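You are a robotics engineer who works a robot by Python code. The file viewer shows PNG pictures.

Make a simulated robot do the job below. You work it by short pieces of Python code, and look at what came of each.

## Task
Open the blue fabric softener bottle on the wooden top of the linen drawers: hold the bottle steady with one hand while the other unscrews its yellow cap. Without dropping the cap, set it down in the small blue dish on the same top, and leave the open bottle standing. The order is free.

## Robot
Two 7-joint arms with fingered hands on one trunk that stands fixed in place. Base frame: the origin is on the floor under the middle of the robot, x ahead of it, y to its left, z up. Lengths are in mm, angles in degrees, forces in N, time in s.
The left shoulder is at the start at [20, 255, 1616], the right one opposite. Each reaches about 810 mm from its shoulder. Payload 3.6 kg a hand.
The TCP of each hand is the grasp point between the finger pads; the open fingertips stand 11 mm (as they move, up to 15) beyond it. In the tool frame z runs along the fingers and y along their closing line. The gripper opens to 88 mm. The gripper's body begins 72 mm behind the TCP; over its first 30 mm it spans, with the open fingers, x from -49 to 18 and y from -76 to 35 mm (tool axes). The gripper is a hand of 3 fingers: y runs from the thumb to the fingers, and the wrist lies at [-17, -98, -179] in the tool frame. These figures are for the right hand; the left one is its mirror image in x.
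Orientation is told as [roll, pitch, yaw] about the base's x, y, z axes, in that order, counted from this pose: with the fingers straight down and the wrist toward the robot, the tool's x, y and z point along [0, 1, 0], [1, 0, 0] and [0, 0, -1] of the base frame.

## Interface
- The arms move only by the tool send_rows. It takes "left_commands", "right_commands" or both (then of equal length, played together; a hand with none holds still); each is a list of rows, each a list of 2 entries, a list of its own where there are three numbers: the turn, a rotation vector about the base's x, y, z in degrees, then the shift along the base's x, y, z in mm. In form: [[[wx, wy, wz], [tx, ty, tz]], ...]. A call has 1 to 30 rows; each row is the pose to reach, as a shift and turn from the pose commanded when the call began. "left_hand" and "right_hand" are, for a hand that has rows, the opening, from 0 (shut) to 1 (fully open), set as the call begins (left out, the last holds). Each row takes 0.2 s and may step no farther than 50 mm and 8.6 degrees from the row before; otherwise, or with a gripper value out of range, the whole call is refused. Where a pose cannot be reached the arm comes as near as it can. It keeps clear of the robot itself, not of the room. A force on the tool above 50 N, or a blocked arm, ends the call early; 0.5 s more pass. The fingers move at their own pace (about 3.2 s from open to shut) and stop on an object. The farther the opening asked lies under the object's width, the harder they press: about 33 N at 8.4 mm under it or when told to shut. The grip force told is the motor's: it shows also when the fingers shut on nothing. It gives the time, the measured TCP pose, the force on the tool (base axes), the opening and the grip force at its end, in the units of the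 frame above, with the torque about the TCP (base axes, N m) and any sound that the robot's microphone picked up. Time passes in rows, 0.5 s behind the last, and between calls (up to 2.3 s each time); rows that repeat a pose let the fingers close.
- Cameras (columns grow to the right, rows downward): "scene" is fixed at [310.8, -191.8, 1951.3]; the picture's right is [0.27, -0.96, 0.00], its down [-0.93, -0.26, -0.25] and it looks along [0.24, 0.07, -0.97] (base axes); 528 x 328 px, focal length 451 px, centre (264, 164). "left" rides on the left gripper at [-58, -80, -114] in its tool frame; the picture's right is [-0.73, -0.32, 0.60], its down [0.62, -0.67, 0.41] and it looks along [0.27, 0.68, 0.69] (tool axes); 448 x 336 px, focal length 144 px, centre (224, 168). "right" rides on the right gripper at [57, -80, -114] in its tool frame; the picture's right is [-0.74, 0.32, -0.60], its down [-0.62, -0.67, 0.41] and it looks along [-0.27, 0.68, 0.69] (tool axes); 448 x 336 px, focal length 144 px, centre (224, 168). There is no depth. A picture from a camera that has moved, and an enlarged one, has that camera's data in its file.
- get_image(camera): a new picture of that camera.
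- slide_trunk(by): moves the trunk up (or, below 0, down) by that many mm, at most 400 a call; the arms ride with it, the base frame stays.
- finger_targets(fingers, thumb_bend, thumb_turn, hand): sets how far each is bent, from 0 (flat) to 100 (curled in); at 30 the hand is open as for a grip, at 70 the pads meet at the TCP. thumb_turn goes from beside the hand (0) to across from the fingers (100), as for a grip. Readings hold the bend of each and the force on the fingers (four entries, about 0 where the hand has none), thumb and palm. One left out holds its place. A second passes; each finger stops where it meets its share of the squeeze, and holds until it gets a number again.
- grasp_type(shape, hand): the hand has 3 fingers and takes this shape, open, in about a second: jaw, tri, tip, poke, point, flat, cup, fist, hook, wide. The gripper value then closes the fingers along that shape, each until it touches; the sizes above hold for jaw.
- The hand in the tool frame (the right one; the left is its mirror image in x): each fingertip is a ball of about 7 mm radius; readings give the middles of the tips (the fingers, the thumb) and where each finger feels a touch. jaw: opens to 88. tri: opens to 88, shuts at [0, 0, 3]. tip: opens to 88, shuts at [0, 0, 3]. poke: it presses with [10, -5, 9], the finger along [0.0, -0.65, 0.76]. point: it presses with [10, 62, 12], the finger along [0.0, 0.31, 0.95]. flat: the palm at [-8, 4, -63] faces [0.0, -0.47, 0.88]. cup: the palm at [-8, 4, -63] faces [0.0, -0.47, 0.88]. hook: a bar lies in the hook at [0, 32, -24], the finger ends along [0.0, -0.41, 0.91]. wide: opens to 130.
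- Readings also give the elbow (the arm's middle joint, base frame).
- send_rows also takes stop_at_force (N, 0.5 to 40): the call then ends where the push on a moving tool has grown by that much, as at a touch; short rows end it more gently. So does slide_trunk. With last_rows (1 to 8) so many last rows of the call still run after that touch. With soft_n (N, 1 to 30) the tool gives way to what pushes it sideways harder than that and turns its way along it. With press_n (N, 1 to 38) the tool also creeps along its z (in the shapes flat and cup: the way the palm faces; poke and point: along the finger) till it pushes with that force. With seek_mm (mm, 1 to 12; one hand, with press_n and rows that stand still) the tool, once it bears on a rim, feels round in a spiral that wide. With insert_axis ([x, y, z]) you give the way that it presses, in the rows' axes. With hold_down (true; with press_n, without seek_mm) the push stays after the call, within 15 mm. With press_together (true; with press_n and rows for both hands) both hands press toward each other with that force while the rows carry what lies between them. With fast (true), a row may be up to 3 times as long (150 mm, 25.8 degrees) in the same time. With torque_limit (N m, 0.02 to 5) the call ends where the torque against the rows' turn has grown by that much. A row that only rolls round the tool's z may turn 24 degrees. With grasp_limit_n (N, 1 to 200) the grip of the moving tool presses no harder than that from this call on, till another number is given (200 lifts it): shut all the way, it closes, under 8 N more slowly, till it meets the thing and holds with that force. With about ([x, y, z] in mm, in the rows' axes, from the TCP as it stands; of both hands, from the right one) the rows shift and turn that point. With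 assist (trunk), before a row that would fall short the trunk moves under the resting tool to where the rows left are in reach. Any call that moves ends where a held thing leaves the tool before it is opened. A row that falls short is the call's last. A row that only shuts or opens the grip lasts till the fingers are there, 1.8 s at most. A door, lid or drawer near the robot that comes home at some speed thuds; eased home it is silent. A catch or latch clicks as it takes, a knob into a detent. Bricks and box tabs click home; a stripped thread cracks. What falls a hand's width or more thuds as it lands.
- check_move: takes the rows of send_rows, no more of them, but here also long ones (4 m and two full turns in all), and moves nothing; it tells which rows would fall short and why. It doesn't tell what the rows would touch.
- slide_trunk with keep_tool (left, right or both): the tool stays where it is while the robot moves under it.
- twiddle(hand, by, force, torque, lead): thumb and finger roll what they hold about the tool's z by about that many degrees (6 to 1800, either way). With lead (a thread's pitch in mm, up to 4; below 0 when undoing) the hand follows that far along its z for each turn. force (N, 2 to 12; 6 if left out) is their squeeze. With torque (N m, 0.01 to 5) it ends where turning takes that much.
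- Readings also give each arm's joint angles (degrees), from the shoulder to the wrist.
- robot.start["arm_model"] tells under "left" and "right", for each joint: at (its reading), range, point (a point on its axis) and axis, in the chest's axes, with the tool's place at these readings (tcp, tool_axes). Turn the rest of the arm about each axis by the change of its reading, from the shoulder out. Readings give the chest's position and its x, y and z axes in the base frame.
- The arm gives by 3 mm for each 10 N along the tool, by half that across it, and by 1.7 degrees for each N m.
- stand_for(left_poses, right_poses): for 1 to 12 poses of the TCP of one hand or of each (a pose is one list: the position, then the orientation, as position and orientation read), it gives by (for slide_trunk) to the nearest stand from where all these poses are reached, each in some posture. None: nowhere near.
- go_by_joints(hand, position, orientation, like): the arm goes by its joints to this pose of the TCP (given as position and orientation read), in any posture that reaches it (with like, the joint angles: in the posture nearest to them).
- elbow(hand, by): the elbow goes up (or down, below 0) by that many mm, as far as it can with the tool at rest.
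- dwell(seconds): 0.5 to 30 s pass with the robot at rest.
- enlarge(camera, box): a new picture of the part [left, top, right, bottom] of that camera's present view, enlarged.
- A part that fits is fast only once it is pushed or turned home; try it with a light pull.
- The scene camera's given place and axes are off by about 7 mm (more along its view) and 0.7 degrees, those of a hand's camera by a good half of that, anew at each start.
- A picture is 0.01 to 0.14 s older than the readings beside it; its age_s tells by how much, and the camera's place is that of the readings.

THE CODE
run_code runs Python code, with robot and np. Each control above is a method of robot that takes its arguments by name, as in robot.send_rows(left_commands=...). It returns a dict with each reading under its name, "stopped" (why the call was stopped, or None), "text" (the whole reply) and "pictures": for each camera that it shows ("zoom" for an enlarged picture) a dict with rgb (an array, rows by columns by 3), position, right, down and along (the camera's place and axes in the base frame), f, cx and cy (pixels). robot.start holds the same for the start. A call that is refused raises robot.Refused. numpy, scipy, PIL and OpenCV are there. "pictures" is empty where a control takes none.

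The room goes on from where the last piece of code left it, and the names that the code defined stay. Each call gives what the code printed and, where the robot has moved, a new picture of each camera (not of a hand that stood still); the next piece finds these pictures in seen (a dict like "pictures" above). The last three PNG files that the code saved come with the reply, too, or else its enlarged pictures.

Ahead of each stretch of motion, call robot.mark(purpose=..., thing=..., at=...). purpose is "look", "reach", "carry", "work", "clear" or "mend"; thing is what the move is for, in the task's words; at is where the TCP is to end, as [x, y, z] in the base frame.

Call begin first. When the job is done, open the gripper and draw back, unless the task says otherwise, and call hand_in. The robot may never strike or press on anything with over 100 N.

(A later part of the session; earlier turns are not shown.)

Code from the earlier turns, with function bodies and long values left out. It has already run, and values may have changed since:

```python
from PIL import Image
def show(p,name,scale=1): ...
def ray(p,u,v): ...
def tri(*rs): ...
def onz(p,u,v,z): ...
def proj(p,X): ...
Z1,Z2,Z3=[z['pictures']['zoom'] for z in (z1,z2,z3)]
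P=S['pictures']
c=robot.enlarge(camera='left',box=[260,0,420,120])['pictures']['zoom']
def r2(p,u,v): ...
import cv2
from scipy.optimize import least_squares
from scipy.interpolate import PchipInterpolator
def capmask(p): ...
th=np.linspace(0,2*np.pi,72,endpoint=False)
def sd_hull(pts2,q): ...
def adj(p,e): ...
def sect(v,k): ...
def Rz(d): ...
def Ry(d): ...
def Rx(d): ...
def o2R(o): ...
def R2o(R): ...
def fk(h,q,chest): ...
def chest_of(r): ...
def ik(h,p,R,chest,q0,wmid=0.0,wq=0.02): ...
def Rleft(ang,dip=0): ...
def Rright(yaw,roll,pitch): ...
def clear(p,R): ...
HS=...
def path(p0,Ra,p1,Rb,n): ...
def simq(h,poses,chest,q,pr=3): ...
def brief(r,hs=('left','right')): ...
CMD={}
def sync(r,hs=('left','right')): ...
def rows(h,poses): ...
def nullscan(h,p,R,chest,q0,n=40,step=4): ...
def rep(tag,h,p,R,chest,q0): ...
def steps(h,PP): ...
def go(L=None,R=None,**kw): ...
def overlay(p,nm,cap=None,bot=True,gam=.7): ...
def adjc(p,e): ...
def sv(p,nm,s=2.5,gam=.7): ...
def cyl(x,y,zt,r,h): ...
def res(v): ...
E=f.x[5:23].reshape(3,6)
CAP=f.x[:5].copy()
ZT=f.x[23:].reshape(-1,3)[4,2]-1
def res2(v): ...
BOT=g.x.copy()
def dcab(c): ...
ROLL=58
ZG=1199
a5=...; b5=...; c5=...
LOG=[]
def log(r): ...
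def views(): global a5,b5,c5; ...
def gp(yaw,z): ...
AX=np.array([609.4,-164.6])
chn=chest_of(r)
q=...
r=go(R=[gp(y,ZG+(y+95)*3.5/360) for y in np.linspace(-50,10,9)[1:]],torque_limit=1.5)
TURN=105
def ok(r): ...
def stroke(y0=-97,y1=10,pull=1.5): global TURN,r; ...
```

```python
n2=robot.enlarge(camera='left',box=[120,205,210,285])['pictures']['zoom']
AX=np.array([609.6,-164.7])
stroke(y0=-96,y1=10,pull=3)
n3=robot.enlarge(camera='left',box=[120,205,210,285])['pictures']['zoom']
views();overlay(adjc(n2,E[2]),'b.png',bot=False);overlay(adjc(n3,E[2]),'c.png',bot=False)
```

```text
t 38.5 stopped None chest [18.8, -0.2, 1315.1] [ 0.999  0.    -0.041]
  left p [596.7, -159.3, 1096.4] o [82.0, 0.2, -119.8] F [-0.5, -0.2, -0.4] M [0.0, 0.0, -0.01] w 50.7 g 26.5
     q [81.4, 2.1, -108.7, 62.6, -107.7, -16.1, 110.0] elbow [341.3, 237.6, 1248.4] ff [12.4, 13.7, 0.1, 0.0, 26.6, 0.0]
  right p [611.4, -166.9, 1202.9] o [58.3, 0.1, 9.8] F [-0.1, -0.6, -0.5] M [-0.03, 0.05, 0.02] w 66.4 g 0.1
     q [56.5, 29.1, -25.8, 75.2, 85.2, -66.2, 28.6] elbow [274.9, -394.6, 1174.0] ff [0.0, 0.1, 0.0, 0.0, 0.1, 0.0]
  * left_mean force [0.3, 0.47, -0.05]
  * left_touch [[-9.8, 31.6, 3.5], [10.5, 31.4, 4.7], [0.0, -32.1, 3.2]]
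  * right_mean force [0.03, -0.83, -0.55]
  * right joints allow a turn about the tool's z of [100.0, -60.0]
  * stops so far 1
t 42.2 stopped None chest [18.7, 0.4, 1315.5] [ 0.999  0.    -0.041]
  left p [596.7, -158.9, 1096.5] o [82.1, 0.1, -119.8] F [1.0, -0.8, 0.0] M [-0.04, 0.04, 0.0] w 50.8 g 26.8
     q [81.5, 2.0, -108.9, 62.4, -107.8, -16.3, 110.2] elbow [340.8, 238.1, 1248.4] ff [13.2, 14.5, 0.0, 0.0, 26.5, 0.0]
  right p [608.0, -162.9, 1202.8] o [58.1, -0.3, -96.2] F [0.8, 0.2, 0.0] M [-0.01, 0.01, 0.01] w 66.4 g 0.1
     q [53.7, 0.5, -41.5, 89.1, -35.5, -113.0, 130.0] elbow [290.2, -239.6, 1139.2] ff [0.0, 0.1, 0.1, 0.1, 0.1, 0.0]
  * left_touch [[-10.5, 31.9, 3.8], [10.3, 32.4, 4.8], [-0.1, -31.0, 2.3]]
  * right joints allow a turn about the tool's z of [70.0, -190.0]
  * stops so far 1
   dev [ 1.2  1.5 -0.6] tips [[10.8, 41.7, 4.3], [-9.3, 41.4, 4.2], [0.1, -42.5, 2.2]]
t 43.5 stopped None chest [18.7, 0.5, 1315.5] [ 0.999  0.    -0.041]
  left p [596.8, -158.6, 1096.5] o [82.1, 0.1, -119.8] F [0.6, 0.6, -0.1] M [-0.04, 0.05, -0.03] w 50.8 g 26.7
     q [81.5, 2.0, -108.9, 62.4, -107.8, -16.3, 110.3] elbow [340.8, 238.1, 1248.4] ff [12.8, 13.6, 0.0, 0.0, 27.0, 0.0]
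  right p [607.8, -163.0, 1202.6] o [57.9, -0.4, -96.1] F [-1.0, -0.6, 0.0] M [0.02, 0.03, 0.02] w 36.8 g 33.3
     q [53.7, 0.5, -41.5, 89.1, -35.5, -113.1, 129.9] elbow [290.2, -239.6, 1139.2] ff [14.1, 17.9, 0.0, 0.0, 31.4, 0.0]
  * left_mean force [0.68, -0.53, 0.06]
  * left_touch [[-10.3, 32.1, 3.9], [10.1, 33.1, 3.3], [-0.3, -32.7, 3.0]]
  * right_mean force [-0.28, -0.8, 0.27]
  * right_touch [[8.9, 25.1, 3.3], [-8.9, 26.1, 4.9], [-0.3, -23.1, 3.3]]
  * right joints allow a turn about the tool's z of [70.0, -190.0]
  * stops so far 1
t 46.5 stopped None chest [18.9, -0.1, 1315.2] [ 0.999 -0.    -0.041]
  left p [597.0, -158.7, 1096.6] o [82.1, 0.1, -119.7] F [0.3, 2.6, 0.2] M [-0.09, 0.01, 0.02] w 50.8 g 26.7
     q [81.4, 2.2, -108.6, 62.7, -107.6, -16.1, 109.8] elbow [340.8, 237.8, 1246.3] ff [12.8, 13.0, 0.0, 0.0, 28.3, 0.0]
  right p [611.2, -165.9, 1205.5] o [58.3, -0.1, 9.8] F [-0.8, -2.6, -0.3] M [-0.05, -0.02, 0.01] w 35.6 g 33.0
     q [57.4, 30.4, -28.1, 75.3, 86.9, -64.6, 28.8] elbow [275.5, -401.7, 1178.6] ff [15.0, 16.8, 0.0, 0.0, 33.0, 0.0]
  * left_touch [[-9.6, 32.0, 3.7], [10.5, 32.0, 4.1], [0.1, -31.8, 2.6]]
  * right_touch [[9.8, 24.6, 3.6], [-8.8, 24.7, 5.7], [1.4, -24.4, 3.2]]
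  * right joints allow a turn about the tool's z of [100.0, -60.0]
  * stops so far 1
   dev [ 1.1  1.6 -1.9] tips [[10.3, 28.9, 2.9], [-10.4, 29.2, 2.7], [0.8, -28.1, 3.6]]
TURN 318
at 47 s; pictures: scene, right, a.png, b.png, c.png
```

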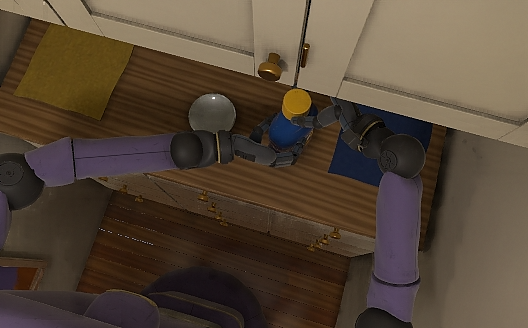

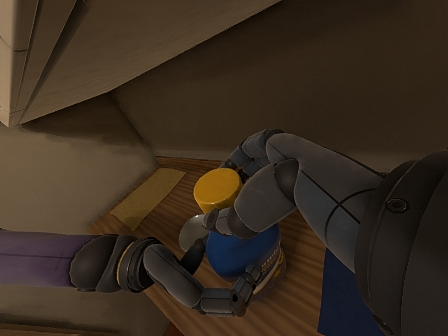

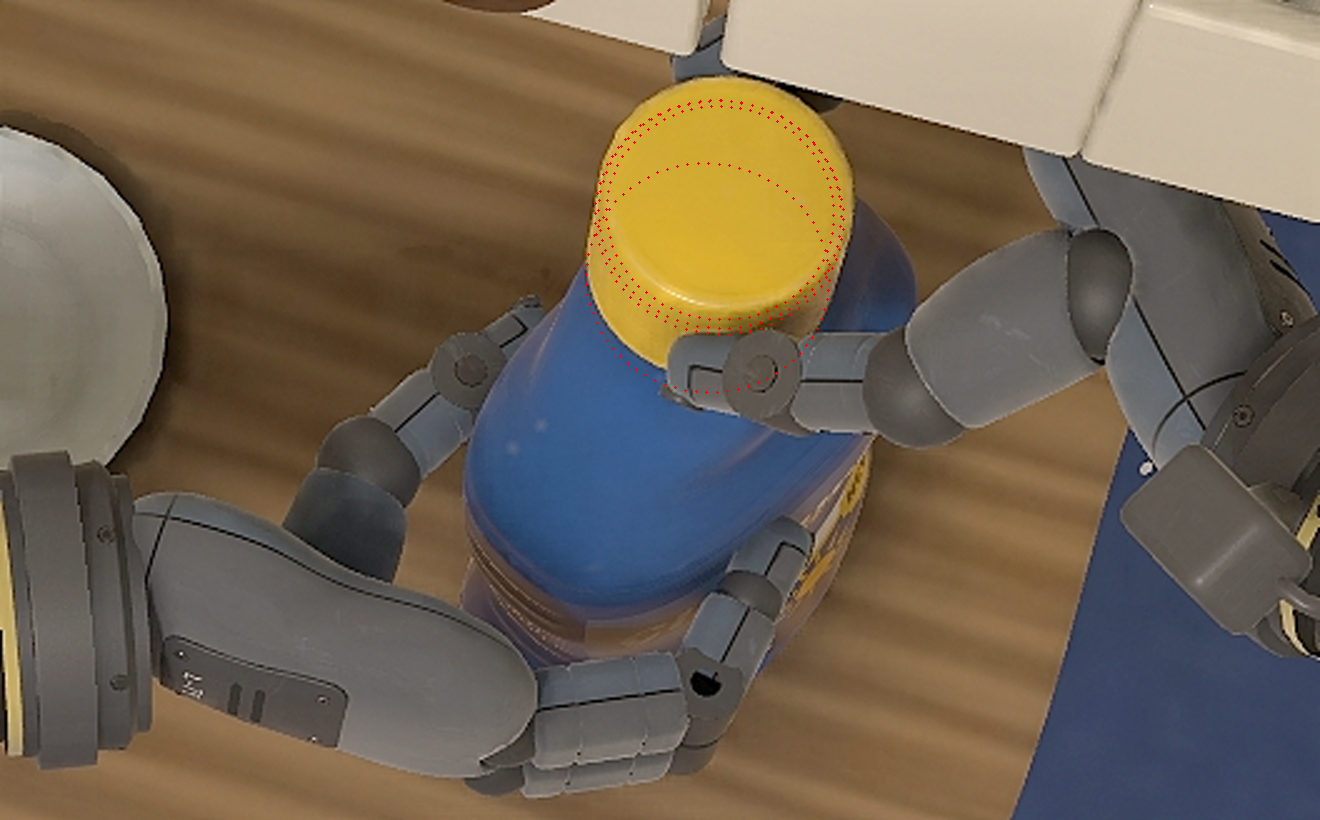

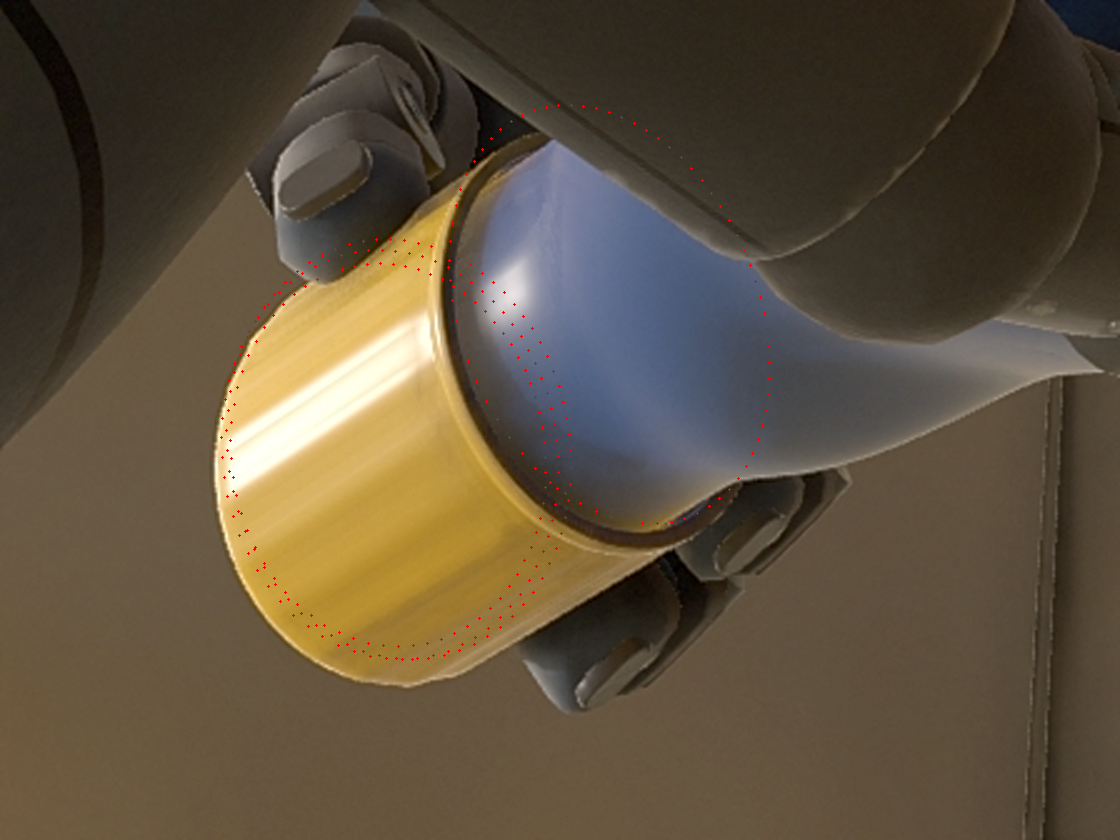

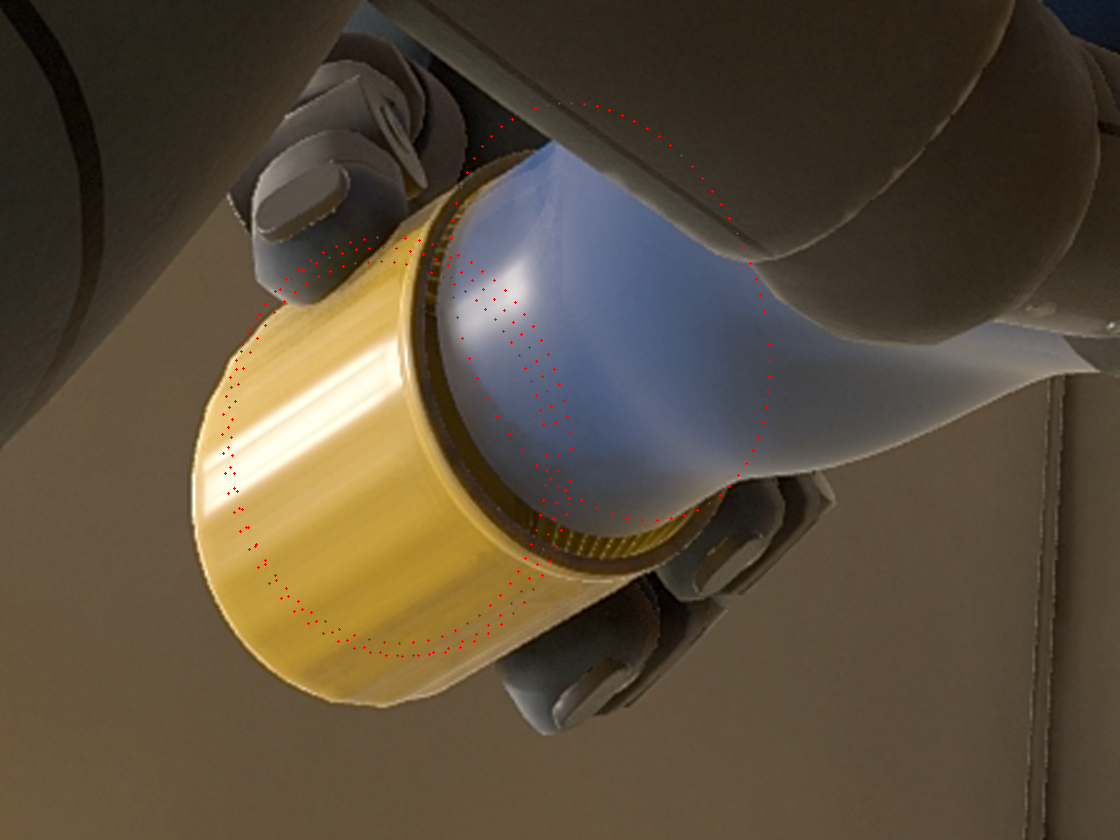

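```python
znow=(CMD['right'][0]+CMD['right'][1]@[0,0,3.3])[2]-.6
AX=np.array([609.4,-165.4])
RP=[gp(y,znow+d) for y,d in[(10,4),(10,9),(10,14),(7,19),(3,24),(-2,29),(-7,34),(-12,38)]]
print(znow,[round(clear(*x)) for x in RP])
robot.mark(purpose='carry',thing='yellow cap off the neck',at=RP[-1][0].round().tolist())
r=go(R=RP,stop_at_force=6);log(r)
n3=robot.enlarge(camera='left',box=[110,205,210,295])['pictures']['zoom']
views();overlay(adjc(n3,E[2]),'c.png',bot=False)
```

```text
1205.0916666666667 [28, 24, 20, 23, 25, 28, 31, 37]
t 49.1 stopped None chest [18.7, -0.2, 1315.2] [ 0.999  0.    -0.041]
  left p [596.5, -159.2, 1096.4] o [82.0, 0.1, -119.8] F [-0.3, 0.6, 1.2] M [0.01, 0.0, -0.01] w 50.8 g 26.6
     q [81.4, 2.1, -108.8, 62.6, -107.7, -16.1, 110.0] elbow [341.7, 237.8, 1244.8] ff [12.9, 14.5, 0.1, 0.1, 27.3, 0.0]
  right p [610.0, -167.4, 1244.5] o [58.3, 0.0, -12.2] F [0.0, -0.4, 0.0] M [-0.02, 0.0, 0.0] w 35.5 g 33.4
     q [55.0, 35.3, -30.1, 96.5, 59.6, -59.3, 68.4] elbow [257.1, -425.7, 1174.0] ff [13.5, 18.6, 0.0, 0.0, 32.6, 0.0]
  * left_touch [[-10.6, 31.3, 4.4], [9.9, 31.7, 4.1], [0.3, -32.0, 1.8]]
  * right_touch [[9.2, 25.4, 3.1], [-8.8, 24.7, 4.5], [0.1, -23.7, 2.7]]
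  * right joints allow a turn about the tool's z of [120.0, -110.0]
  * stops so far 1
   dev [ 1.2  0.7 -0.9] tips [[10.3, 28.9, 2.9], [-10.4, 29.2, 2.7], [0.3, -28.1, 3.8]]
at 49 s; pictures: scene, right, a.png, b.png, c.png
```

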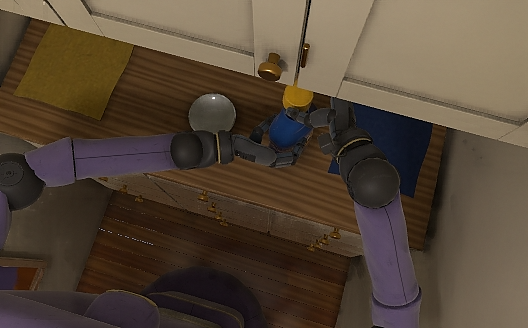

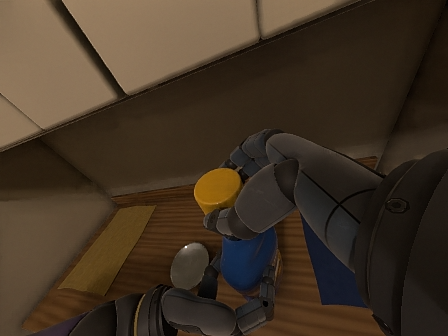

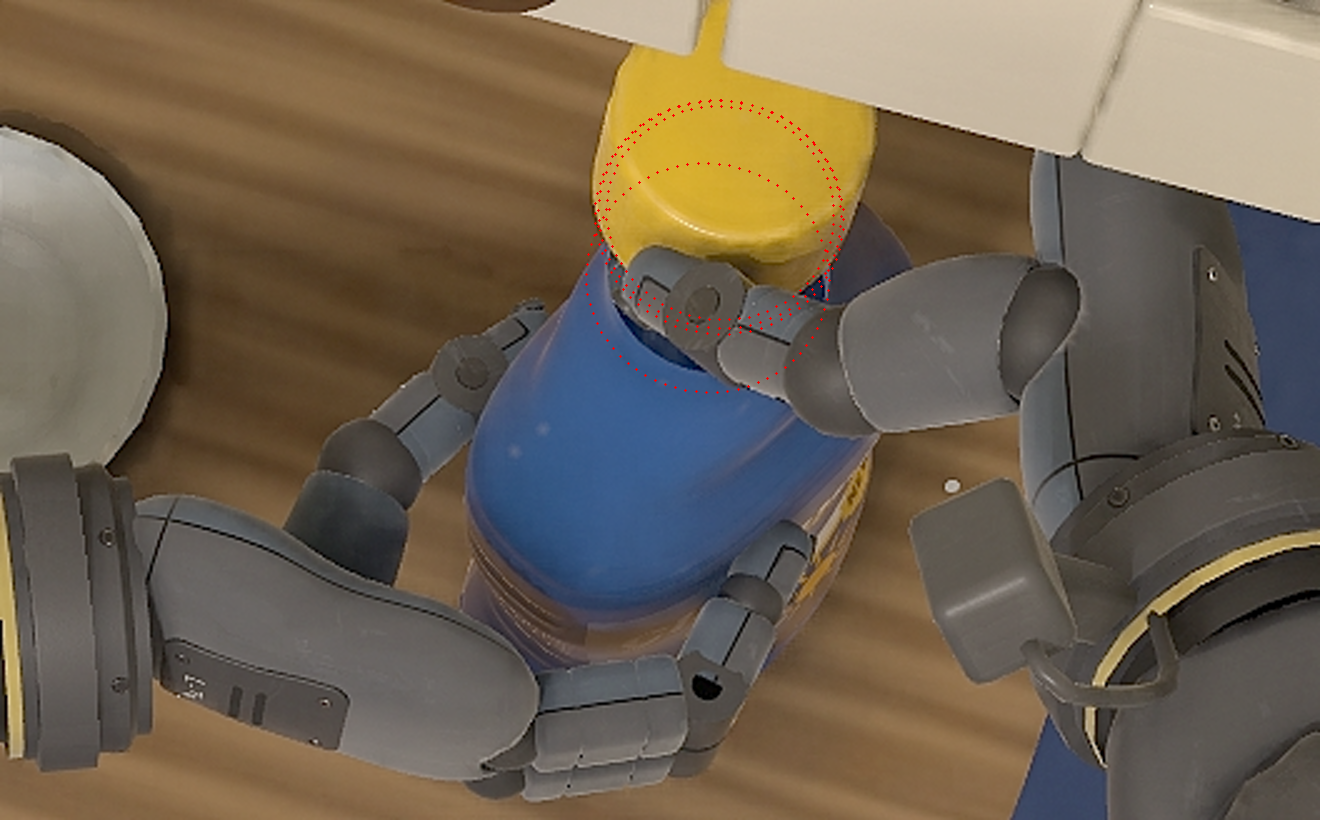

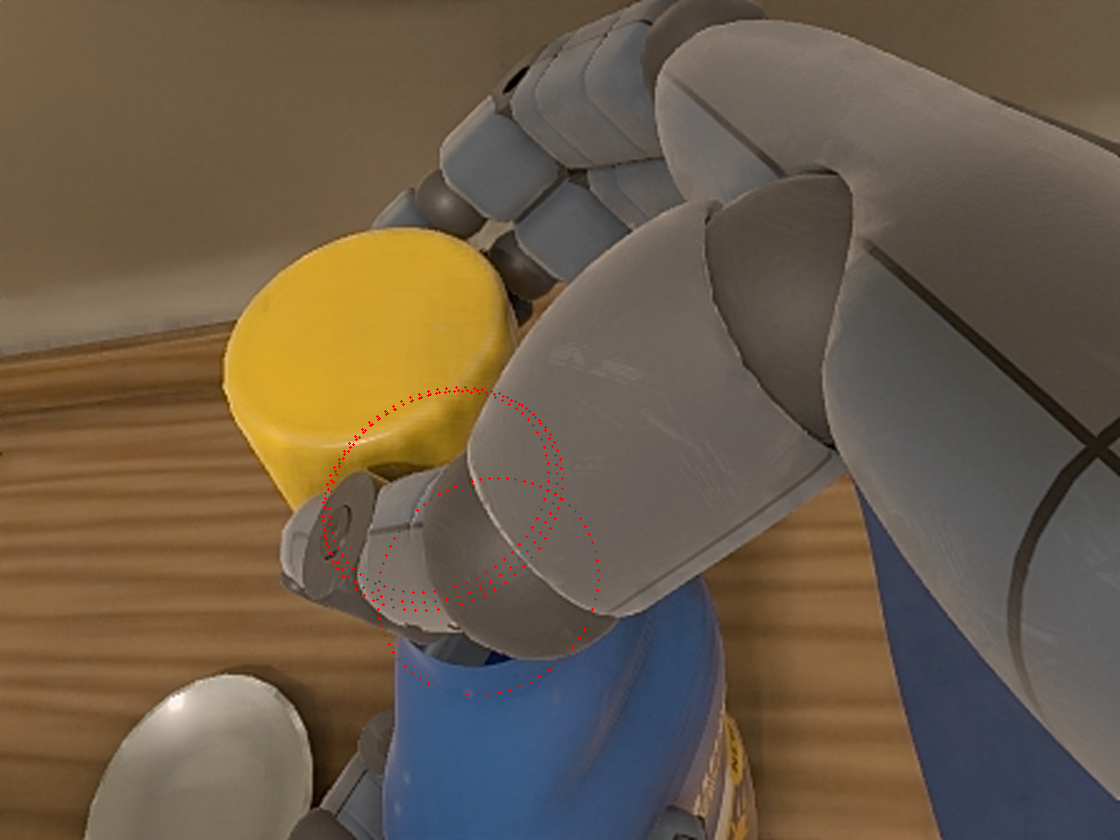

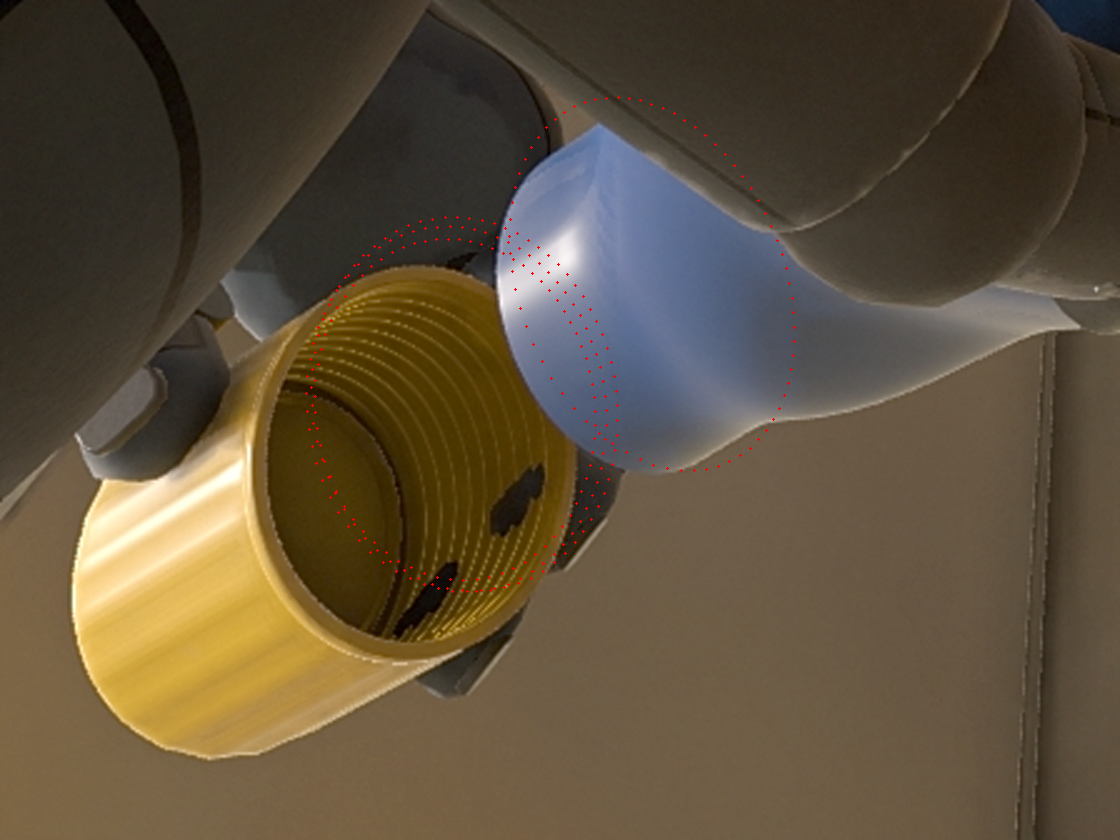

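```python
dz_obs=[(0,Z1,np.array([(55,133),(62,103),(85,78),(124,68),(160,77),(185,102),(193,133),(186,164),(162,190),(124,200),(88,191),(63,166)],float)),
(1,Z2,np.array([(35,113),(45,91),(75,77),(110,75),(150,84),(183,103),(198,130),(188,154),(160,167),(125,170),(85,162),(50,142)],float)),
(2,Z3,np.array([(80,273),(88,251),(104,239),(123,236),(145,241),(160,255),(166,273),(158,296),(142,308),(123,313),(100,307),(85,293)],float)),
(1,b5,np.array([(88,830),(105,775),(150,712),(200,680),(235,674),(275,685),(303,722),(313,770)])/2.5)]
def ring(v):return np.stack([v[0]+v[3]*np.cos(th),v[1]+v[3]*np.sin(th),0*th+v[2]],1)
fd=least_squares(lambda v:np.concatenate([sd_hull(proj(adjc(p,E[i]),ring(v)),o) for i,p,o in dz_obs]),[618,22,975,52]);DISH=fd.x;print(DISH.round(1),fd.fun.round(1))
from scipy.interpolate import CubicSpline
chn=chest_of(r)
pL,RLc=CMD['left'];pL1=pL-75*RLc[:,2]
RL2=Rz(42)@RLc;pL2=np.array([405,235,1175.])-RL2@np.array([17,-98,-179.]);print(pL1,pL2)
rep('left end','left',pL2,RL2,chn,r['left_joint angles']);print('left elbow ymax',nullscan('left',pL2,RL2,chn,r['left_joint angles'],n=80)[1][:,1].max())
N=22
def curve(keys,vals,N):return PchipInterpolator(keys,np.array(vals,float))(np.arange(1,N+1))
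LV=curve([0,4,9,13,N],[np.r_[pL,0],np.r_[pL1,0],np.r_[545,55,1122,24],np.r_[pL2,42],np.r_[pL2,42]],N)
for i in range(3):LV[i]=np.r_[pL+(pL1-pL)*[.16,.4,.68][i],0]
LP=[(v[:3],Rz(v[3])@RLc) for v in LV]
c0=CMD['right'][0]+CMD['right'][1]@[0,0,3.3]
RV=curve([0,3,9,15,N],[np.r_[c0,-12],np.r_[c0,-12],[605,-85,1238,-27],[612,0,1150,-39],[DISH[0],DISH[1],1015,-42]],N)
def hp(c,yaw):
    R=Rright(yaw,ROLL,0);return np.array(c,float)-R@[0,0,3.3],R
RP=[hp(v[:3],v[3]) for v in RV]
BP=np.vstack([sect(BOT,k) for k in range(25)]+[ring([CAP[0],CAP[1],1190,23])])
FS=HS+[(np.array([0,45,-10.]),22),(np.array([0,-48,-10.]),14),(np.array([0,-42,-40.]),14),(np.array([0,0,3.]),30)]
def sph(h,p,R):return [(p+R@(c*([1,1,1] if h=='right' else[-1,1,1])),rr) for c,rr in FS]
print('hand-hand',[round(min(np.linalg.norm(a_-b_)-ra-rb for a_,ra in sph('left',*l) for b_,rb in sph('right',*rr))) for l,rr in zip(LP,RP)])
print('right-bottle',[round(min(np.linalg.norm(BP-a_,axis=1).min()-ra for a_,ra in sph('right',*x))) for x in RP])
print('left-bottle',[round(min(np.linalg.norm(BP-a_,axis=1).min()-ra for a_,ra in sph('left',*x)[:-1])) for x in LP])
print('cab',[round(clear(*x)) for x in RP],steps('left',LP),steps('right',RP))
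_=simq('left',LP,chn,r['left_joint angles']);_=simq('right',RP,chn,r['right_joint angles'])
print(robot.check_move(left_commands=rows('left',LP+[LP[-1]]),right_commands=rows('right',RP+[hp([DISH[0],DISH[1],968],-42)]))['text'])
```

```text
[624.4  24.3 969.8  55.1] [ 0.5  1.4  1.3 -1.5 -2.2 -2.4 -1.6  0.8  2.6  2.   1.9  1.2 -1.2  0.2  0.3  0.  -0.5 -0.4 -0.6 -0.1 -0.9 -1.  -1.3 -1.5 -0.7  0.5  0.7 -0.5 -0.3 -0.4  0.3
 -0.1 -1.1 -0.9 -1.6 -1.3 -2.1 -0.6  0.9  1.9  2.4  3.   1.6  0.5]
[ 531.46521718 -120.75094326 1106.43798257] [ 596.95748405  177.17655726 1133.25345776]
left end err 0.0 ymin 403.0 [ 212.  448. 1143.] | [ 205.  438. 1126.] | [ 205.  438. 1126.] [ 44.  42. -54. 109.  -4. -32. -24.]
left elbow ymax 470.53738271482706
hand-hand [87, 90, 95, 102, 101, 104, 110, 111, 114, 117, 118, 113, 99, 80, 67, 60, 56, 57, 63, 74, 68, 65]
right-bottle [28, 28, 28, 28, 24, 23, 26, 34, 41, 41, 41, 39, 41, 48, 54, 57, 56, 57, 60, 63, 65, 70]
left-bottle [-5, 1, 14, 33, 33, 42, 61, 90, 119, 151, 187, 214, 224, 224, 224, 224, 224, 224, 224, 224, 224, 224]
cab [37, 37, 37, 39, 40, 42, 44, 47, 49, 55, 66, 70, 76, 86, 96, 108, 122, 137, 153, 170, 189, 209] (np.float64(43.8), np.float64(6.3)) (np.float64(24.1), np.float64(3.3))
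left 2 [  79.   11. -104.   80.  -76.  -13.   72.] 0.0 elbow [ 337.  289. 1239.] wrist [ 448.   39. 1145.]
left 5 [  89.   21. -116.   97.  -53.  -27.   56.] 0.0 elbow [ 335.  341. 1285.] wrist [ 412.   95. 1154.]
left 8 [  95.   33. -123.  111.  -37.  -42.   44.] 0.0 elbow [ 309.  406. 1314.] wrist [ 380.  169. 1164.]
left 11 [  98.   42. -125.  110.  -30.  -46.   43.] 0.0 elbow [ 283.  446. 1325.] wrist [ 400.  228. 1174.]
left 14 [  99.   42. -126.  109.  -29.  -46.   43.] 0.0 elbow [ 281.  448. 1326.] wrist [ 405.  235. 1175.]
left 17 [  99.   42. -126.  109.  -29.  -46.   43.] 0.0 elbow [ 281.  448. 1326.] wrist [ 405.  235. 1175.]
left 20 [  99.   42. -126.  109.  -29.  -46.   43.] 0.0 elbow [ 281.  448. 1326.] wrist [ 405.  235. 1175.]
left 21 [  99.   42. -126.  109.  -29.  -46.   43.] 0.0 elbow [ 281.  448. 1326.] wrist [ 405.  235. 1175.]
right 2 [ 55.  35. -30.  95.  61. -59.  67.] 0.0 elbow [ 260. -422. 1178.] wrist [ 480. -305. 1326.]
right 5 [ 55.  32. -32. 100.  47. -62.  80.] 0.0 elbow [ 267. -404. 1168.] wrist [ 464. -261. 1325.]
right 8 [ 55.  23. -36. 104.  27. -70.  95.] 0.0 elbow [ 282. -359. 1154.] wrist [ 444. -186. 1320.]
right 11 [ 52.  14. -42. 102.  10. -73. 105.] 0.0 elbow [ 284. -311. 1135.] wrist [ 435. -117. 1288.]
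right 14 [ 48.   8. -47.  95.  -3. -71. 113.] 0.0 elbow [ 273. -275. 1113.] wrist [ 433.  -65. 1232.]
right 17 [ 45.   5. -50.  88. -10. -65. 118.] 0.0 elbow [ 260. -259. 1097.] wrist [ 436.  -44. 1179.]
right 20 [ 42.   3. -52.  78. -17. -57. 124.] 0.0 elbow [ 247. -245. 1085.] wrist [ 440.  -33. 1119.]
right 21 [ 41.   2. -52.  75. -19. -53. 127.] 0.0 elbow [ 243. -241. 1082.] wrist [ 442.  -32. 1097.]
every row is in reach
left fingertips at the last pose, as now bent (base frame): [[607.0, 143.0, 1122.0], [610.0, 144.0, 1142.0], [591.0, 213.0, 1133.0]]
right fingertips at the last pose, as now bent (base frame): [[650.0, 10.0, 976.0], [643.0, 2.0, 959.0], [604.0, 44.0, 967.0]]
at 49 s; pictures: scene
```

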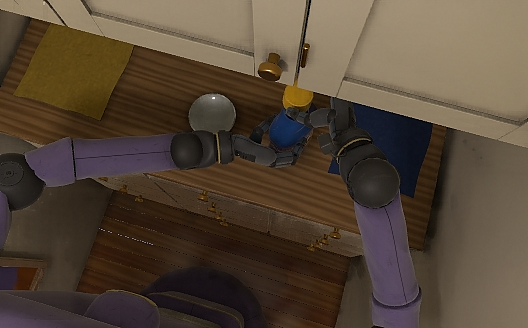

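```python
print('left wall',onz(adjc(P['scene'],E[0]),31,19,ZT),onz(adjc(P['left'],E[2]),207,291,ZT),'right wall',onz(adjc(c,E[2]),285,182,ZT))
RL2=Rz(48)@RLc;pL2=np.array([400,190,1180.])-RL2@np.array([17,-98,-179.])
LV=curve([0,4,9,13,N],[np.r_[pL,0],np.r_[pL1,0],np.r_[545,40,1124,27],np.r_[pL2,48],np.r_[pL2,48]],N)
for i in range(3):LV[i]=np.r_[pL+(pL1-pL)*[.16,.4,.68][i],0]
LP=[(v[:3],Rz(v[3])@RLc) for v in LV]
hh=min(min(np.linalg.norm(a_-b_)-ra-rb for a_,ra in sph('left',*l) for b_,rb in sph('right',*rr)) for l,rr in zip(LP,RP))
ym=nullscan('left',pL2,RL2,chn,r['left_joint angles'],n=80)[1][:,1].max();print(pL2,hh,ym,steps('left',LP))
t=robot.check_move(left_commands=rows('left',LP),right_commands=rows('right',RP))['text']
if hh>35 and ym<455 and t.startswith('every'):
    robot.mark(purpose='clear',thing='open blue fabric softener bottle',at=pL2.round().tolist())
    r=go(L=[CMD['left']],left_hand=1.0)
    if ok(r) and r['left_width']>80:
        robot.mark(purpose='carry',thing='yellow cap to the small blue dish',at=RP[-1][0].round().tolist())
        r=go(LP,RP);log(r)
        a6=robot.enlarge(camera='scene',box=[170,70,350,182])['pictures']['zoom']
        b6=robot.enlarge(camera='right',box=[150,150,320,290])['pictures']['zoom']
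        overlay(adjc(a6,E[0]),'a.png');sv(b6,'b.png')
```

```text
left wall [743.59344464 542.54365841 948.93857036] [467.66990868 529.03832697 948.93857036] right wall [ 883.38046076 -511.11148665  948.93857036]
[ 596.95011647  152.55834095 1138.25345776] 29.63631652809282 443.8174826924655 (np.float64(41.1), np.float64(7.1))
at 49 s; pictures: scene
```

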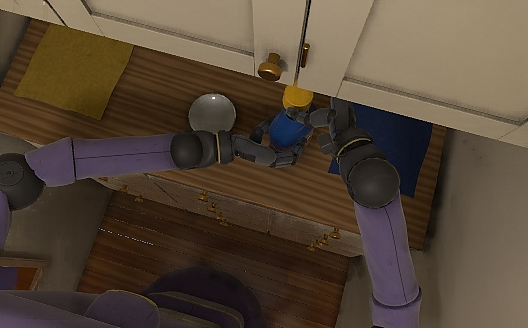

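```python
pL2=np.array([402,207,1180.])-RL2@np.array([17,-98,-179.])
LV=curve([0,4,9,13,N],[np.r_[pL,0],np.r_[pL1,0],np.r_[545,48,1124,27],np.r_[pL2,48],np.r_[pL2,48]],N)
for i in range(3):LV[i]=np.r_[pL+(pL1-pL)*[.16,.4,.68][i],0]
LP=[(v[:3],Rz(v[3])@RLc) for v in LV]
hh=min(min(np.linalg.norm(a_-b_)-ra-rb for a_,ra in sph('left',*l) for b_,rb in sph('right',*rr)) for l,rr in zip(LP,RP))
ym=nullscan('left',pL2,RL2,chn,r['left_joint angles'],n=80)[1][:,1].max();print(pL2,hh,ym,steps('left',LP))
t=robot.check_move(left_commands=rows('left',LP),right_commands=rows('right',RP))['text']
if hh>35 and ym<460 and t.startswith('every'):
    robot.mark(purpose='clear',thing='open blue fabric softener bottle',at=pL2.round().tolist())
    r=go(L=[CMD['left']],left_hand=1.0)
    if ok(r) and r['left_width']>80:
        robot.mark(purpose='carry',thing='yellow cap to the small blue dish',at=RP[-1][0].round().tolist())
        r=go(LP,RP);log(r)
        a6=robot.enlarge(camera='scene',box=[170,70,350,182])['pictures']['zoom']
        b6=robot.enlarge(camera='right',box=[150,150,320,290])['pictures']['zoom']
        overlay(adjc(a6,E[0]),'a.png');sv(b6,'b.png')
```

```text
[ 598.95011647  169.55834095 1138.25345776] 45.55352828279767 454.7602780951554 (np.float64(44.0), np.float64(7.1))
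t 51.1 stopped None chest [18.4, 0.0, 1315.2] [ 0.999  0.    -0.041]
  left p [597.7, -155.4, 1096.5] o [82.1, 0.2, -119.8] F [-0.4, 0.2, 0.2] M [0.02, -0.02, 0.0] w 85.6 g 0.0
     q [81.6, 2.3, -108.9, 62.8, -107.7, -16.2, 110.2] elbow [337.3, 241.0, 1248.1] ff [0.1, 0.0, 0.0, 0.1, 0.1, 0.0]
  right p [609.9, -167.3, 1244.5] o [58.3, 0.0, -12.2] F [-0.5, 0.8, -1.4] M [0.01, -0.01, -0.01] w 35.5 g 33.1
     q [55.0, 35.3, -30.1, 96.4, 59.7, -59.3, 68.4] elbow [257.1, -425.7, 1174.0] ff [13.8, 18.4, 0.0, 0.1, 32.8, 0.1]
  * left_mean force [0.05, 0.22, -0.39]
  * right_mean force [-0.02, 0.21, 0.13]
  * right_touch [[8.8, 25.3, 3.3], [-9.1, 24.9, 4.5], [-0.2, -23.7, 3.3]]
  * left joints allow a turn about the tool's z of [150.0, -120.0]
  * stops so far 1
t 56.8 stopped None chest [19.1, 0.1, 1316.0] [ 0.999  0.    -0.04 ]
  left p [599.8, 170.1, 1138.1] o [82.0, 0.3, -71.7] F [-0.7, -0.2, -0.3] M [0.0, 0.02, -0.01] w 85.6 g 0.0
     q [19.9, -1.5, -7.6, 110.2, -164.1, 45.6, 83.0] elbow [157.2, 242.6, 1026.0] ff [0.1, 0.1, 0.1, 0.1, 0.1, 0.0]
  right p [623.8, 23.7, 1016.3] o [57.9, -0.1, -42.4] F [-0.1, 0.6, -0.3] M [-0.01, -0.01, -0.02] w 35.5 g 32.9
     q [41.5, 2.3, -54.0, 74.9, -19.5, -54.7, 128.6] elbow [245.2, -244.2, 1082.2] ff [16.8, 15.1, 0.0, 0.0, 32.7, 0.0]
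  * right_touch [[9.3, 24.8, 3.5], [-9.7, 25.1, 5.3], [0.4, -23.9, 3.3]]
  * left joints allow a turn about the tool's z of [0.0, -20.0]
  * right joints allow a turn about the tool's z of [140.0, -60.0]
  * stops so far 1
   dev [ 1.3  1.4 -0.4] tips [[10.3, 28.9, 2.9], [-10.4, 29.2, 2.7], [0.9, -27.7, 2.4]]
at 57 s; pictures: scene, right, left, a.png, b.png
```

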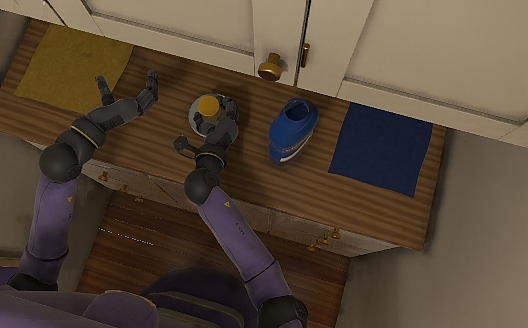

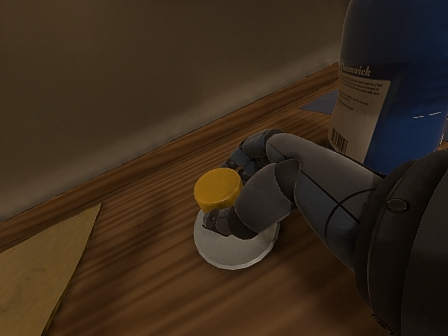

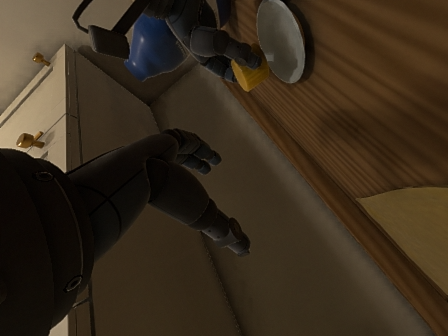

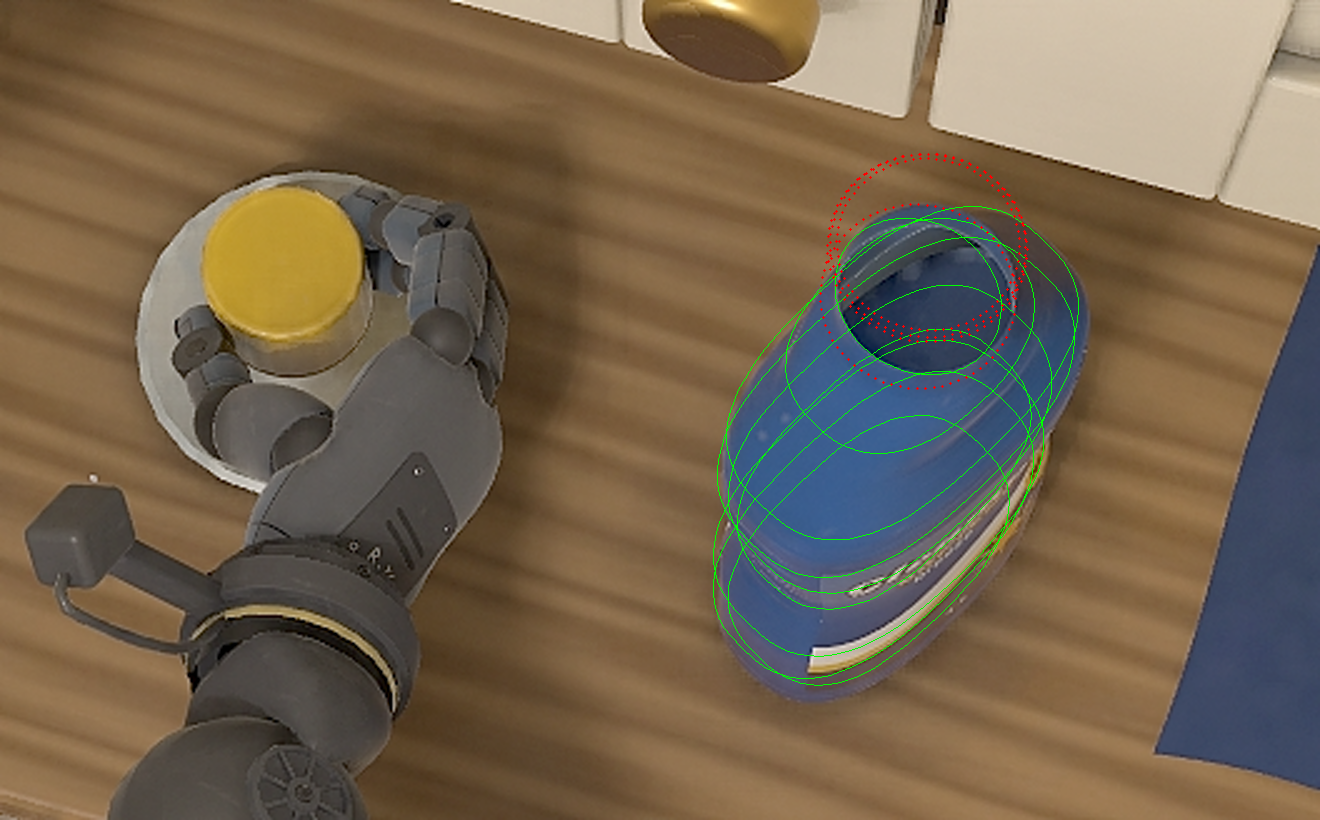

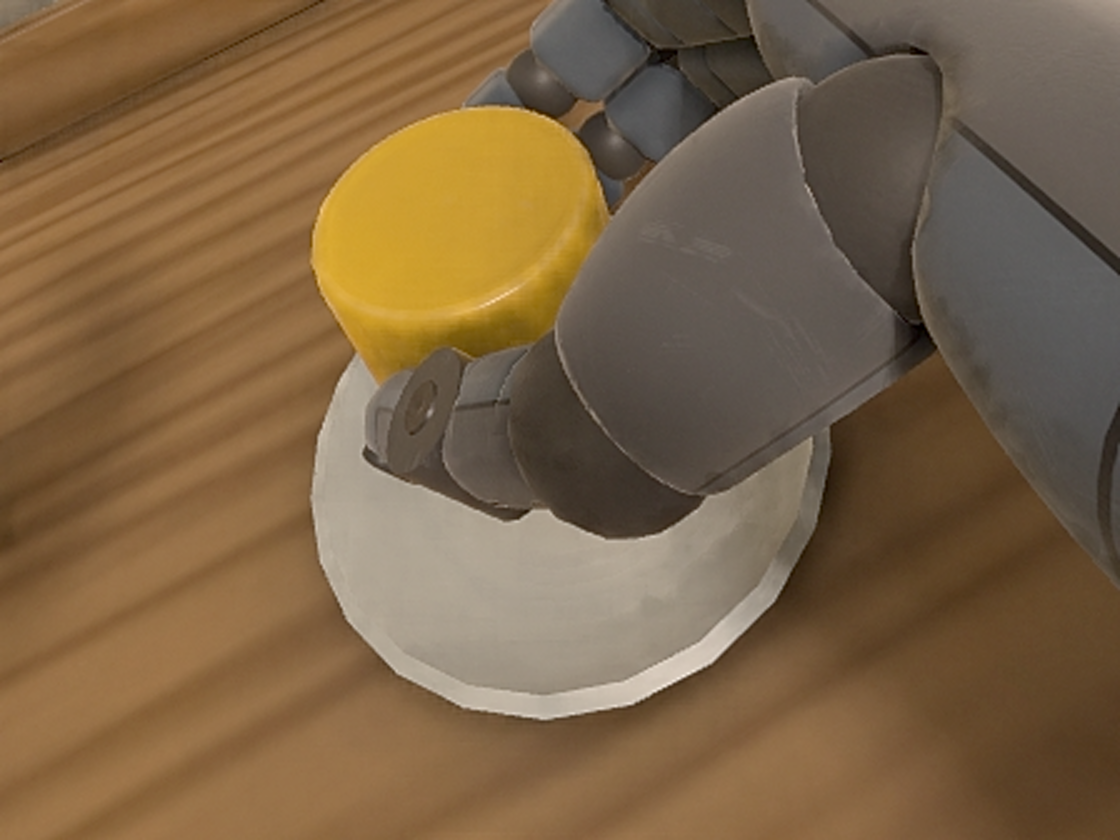

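```python
c6=robot.enlarge(camera='left',box=[195,0,325,100])['pictures']['zoom'];sv(c6,'c.png')
dz_obs2=dz_obs+[(1,b6,np.array([(355,355),(319,430),(311,492),(319,555),(348,618),(397,672),(466,708),(546,719),(632,704),(711,663),(776,602),(817,529),(831,455)])/2.5)]
fd=least_squares(lambda v:np.concatenate([sd_hull(proj(adjc(p,E[i]),ring(v)),o) for i,p,o in dz_obs2]),DISH);DISH=fd.x;print(DISH.round(1),fd.fun.round(1))
im=np.array(Image.open('c.png'));pa=adjc(c6,E[2])
cv2.polylines(im,[(proj(pa,ring(DISH))*2.5).astype(np.int32)],True,(0,255,0),1)
cv2.polylines(im,[(proj(pa,ring([DISH[0],DISH[1],953,30]))*2.5).astype(np.int32)],True,(0,255,255),1)
cc=np.array(r['right_position'])+CMD['right'][1]@[0,0,3.3]
for q in proj(pa,cyl(cc[0],cc[1],cc[2]+17,24.4,35.3))*2.5: cv2.circle(im,(int(q[0]),int(q[1])),1,(255,0,0),-1)
Image.fromarray(im).save('c.png')
```

```text
[625.6  24.5 969.2  54.3] [ 1.8  2.1  1.4 -1.7 -2.4 -2.2 -0.8  2.2  4.5  4.2  4.1  3.1  1.5  1.9  1.2  0.3 -0.6 -0.5 -0.6  0.4  0.1  0.2  0.4  0.9 -0.7  0.4  0.6 -0.4  0.3  0.7  1.7
  1.4  0.3  0.2 -0.8 -0.9 -1.2 -0.1  1.   1.9  2.2  2.9  1.6  0.8 -1.3 -0.3 -0.7 -0.9 -1.3 -0.9 -0.6 -0.8 -1.  -1.4 -1.3 -1.7 -3.1]
at 57 s; pictures: c.png
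```

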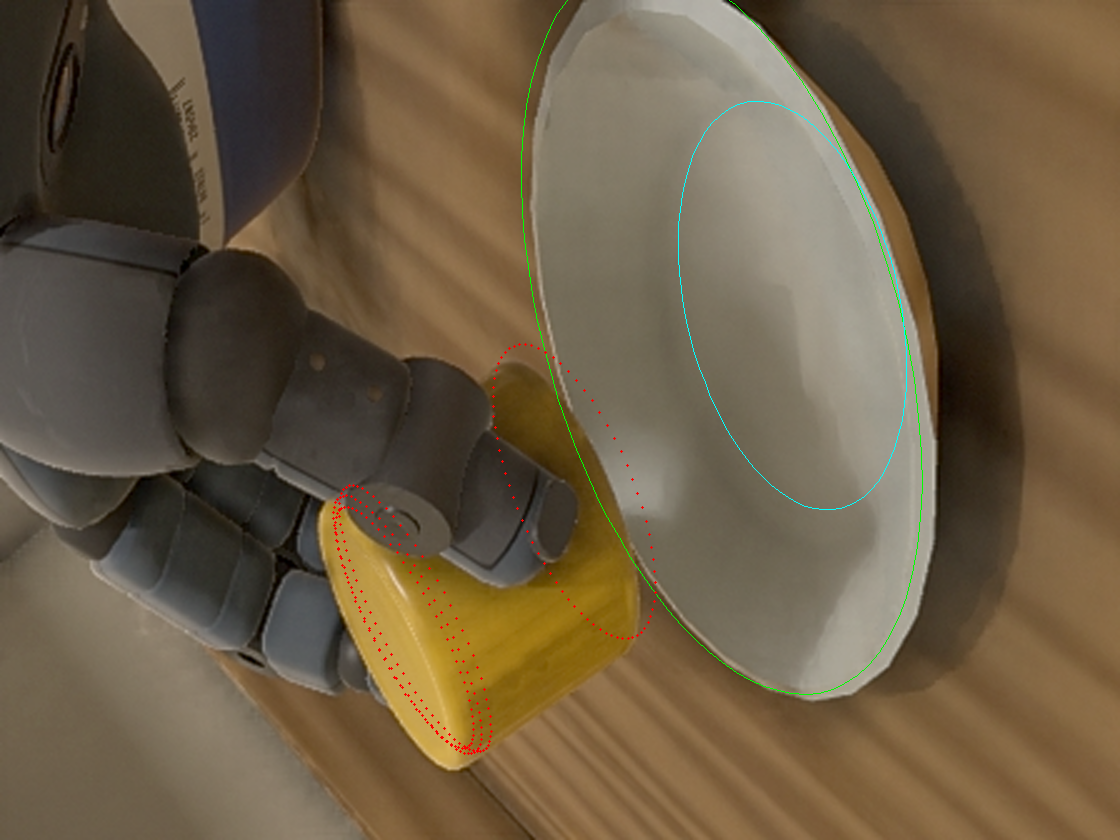

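```python
Rp=Rright(-42,ROLL,5);yh=Rright(-42,ROLL,0)[:,1]
tgt=np.array([DISH[0]-.7,DISH[1]-.5,0])-4*yh
def pp_(z):return (np.array([tgt[0],tgt[1],z])-Rp@[0,0,3.3],Rp)
RP=path(*CMD['right'],*pp_(984),6)+[pp_(z) for z in(981,978.5)]+[pp_(z) for z in np.arange(977,960,-1.2)]
robot.mark(purpose='carry',thing='set the yellow cap down in the small blue dish',at=pp_(971)[0].round().tolist())
r=go(R=RP,stop_at_force=2.5);print(r['right_fingertips'])
c6=robot.enlarge(camera='left',box=[215,0,325,90])['pictures']['zoom'];sv(c6,'c.png')
a6=robot.enlarge(camera='scene',box=[165,85,265,150])['pictures']['zoom'];sv(a6,'a.png')
b6=robot.enlarge(camera='right',box=[150,140,320,280])['pictures']['zoom'];sv(b6,'b.png')
```

```text
t 60.3 stopped stopped in row 15 (right hand): the force on the tool changed by as much as was asked; the commanded pose now lies on the row's line, as far along as the tool got chest [19.0, 0.2, 1316.0] [ 0.999  0.    -0.04 ]
  left p [600.0, 170.1, 1138.3] o [81.9, 0.3, -71.7] F [0.6, -0.4, 0.6] M [-0.02, 0.0, 0.01] w 85.6 g 0.1
     q [20.0, -1.5, -7.6, 110.2, -164.1, 45.6, 83.0] elbow [156.8, 241.0, 1027.7] ff [0.0, 0.1, 0.0, 0.1, 0.0, 0.1]
  right p [620.9, 26.5, 974.7] o [58.0, -5.0, -42.4] F [0.1, 0.3, 0.3] M [0.03, 0.02, -0.04] w 35.5 g 32.7
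     q [38.7, 0.0, -55.4, 66.8, -31.5, -48.5, 135.5] elbow [234.0, -231.9, 1075.2] ff [17.1, 15.2, 0.0, 0.1, 33.0, 0.1]
  * right_touch [[9.3, 24.7, 3.0], [-9.2, 25.5, 5.5], [0.7, -23.9, 2.7]]
  * right joints allow a turn about the tool's z of [150.0, -70.0]
  * stops so far 1
  * stopped in row 15 (right hand) the force on the tool changed by as much as was asked; the commanded pose now lies on the row's line, as far along as the tool got
[[10.3, 28.9, 2.9], [-10.4, 29.2, 2.7], [0.9, -27.7, 2.4]]
at 60 s; pictures: scene, right, c.png, a.png, b.png
```

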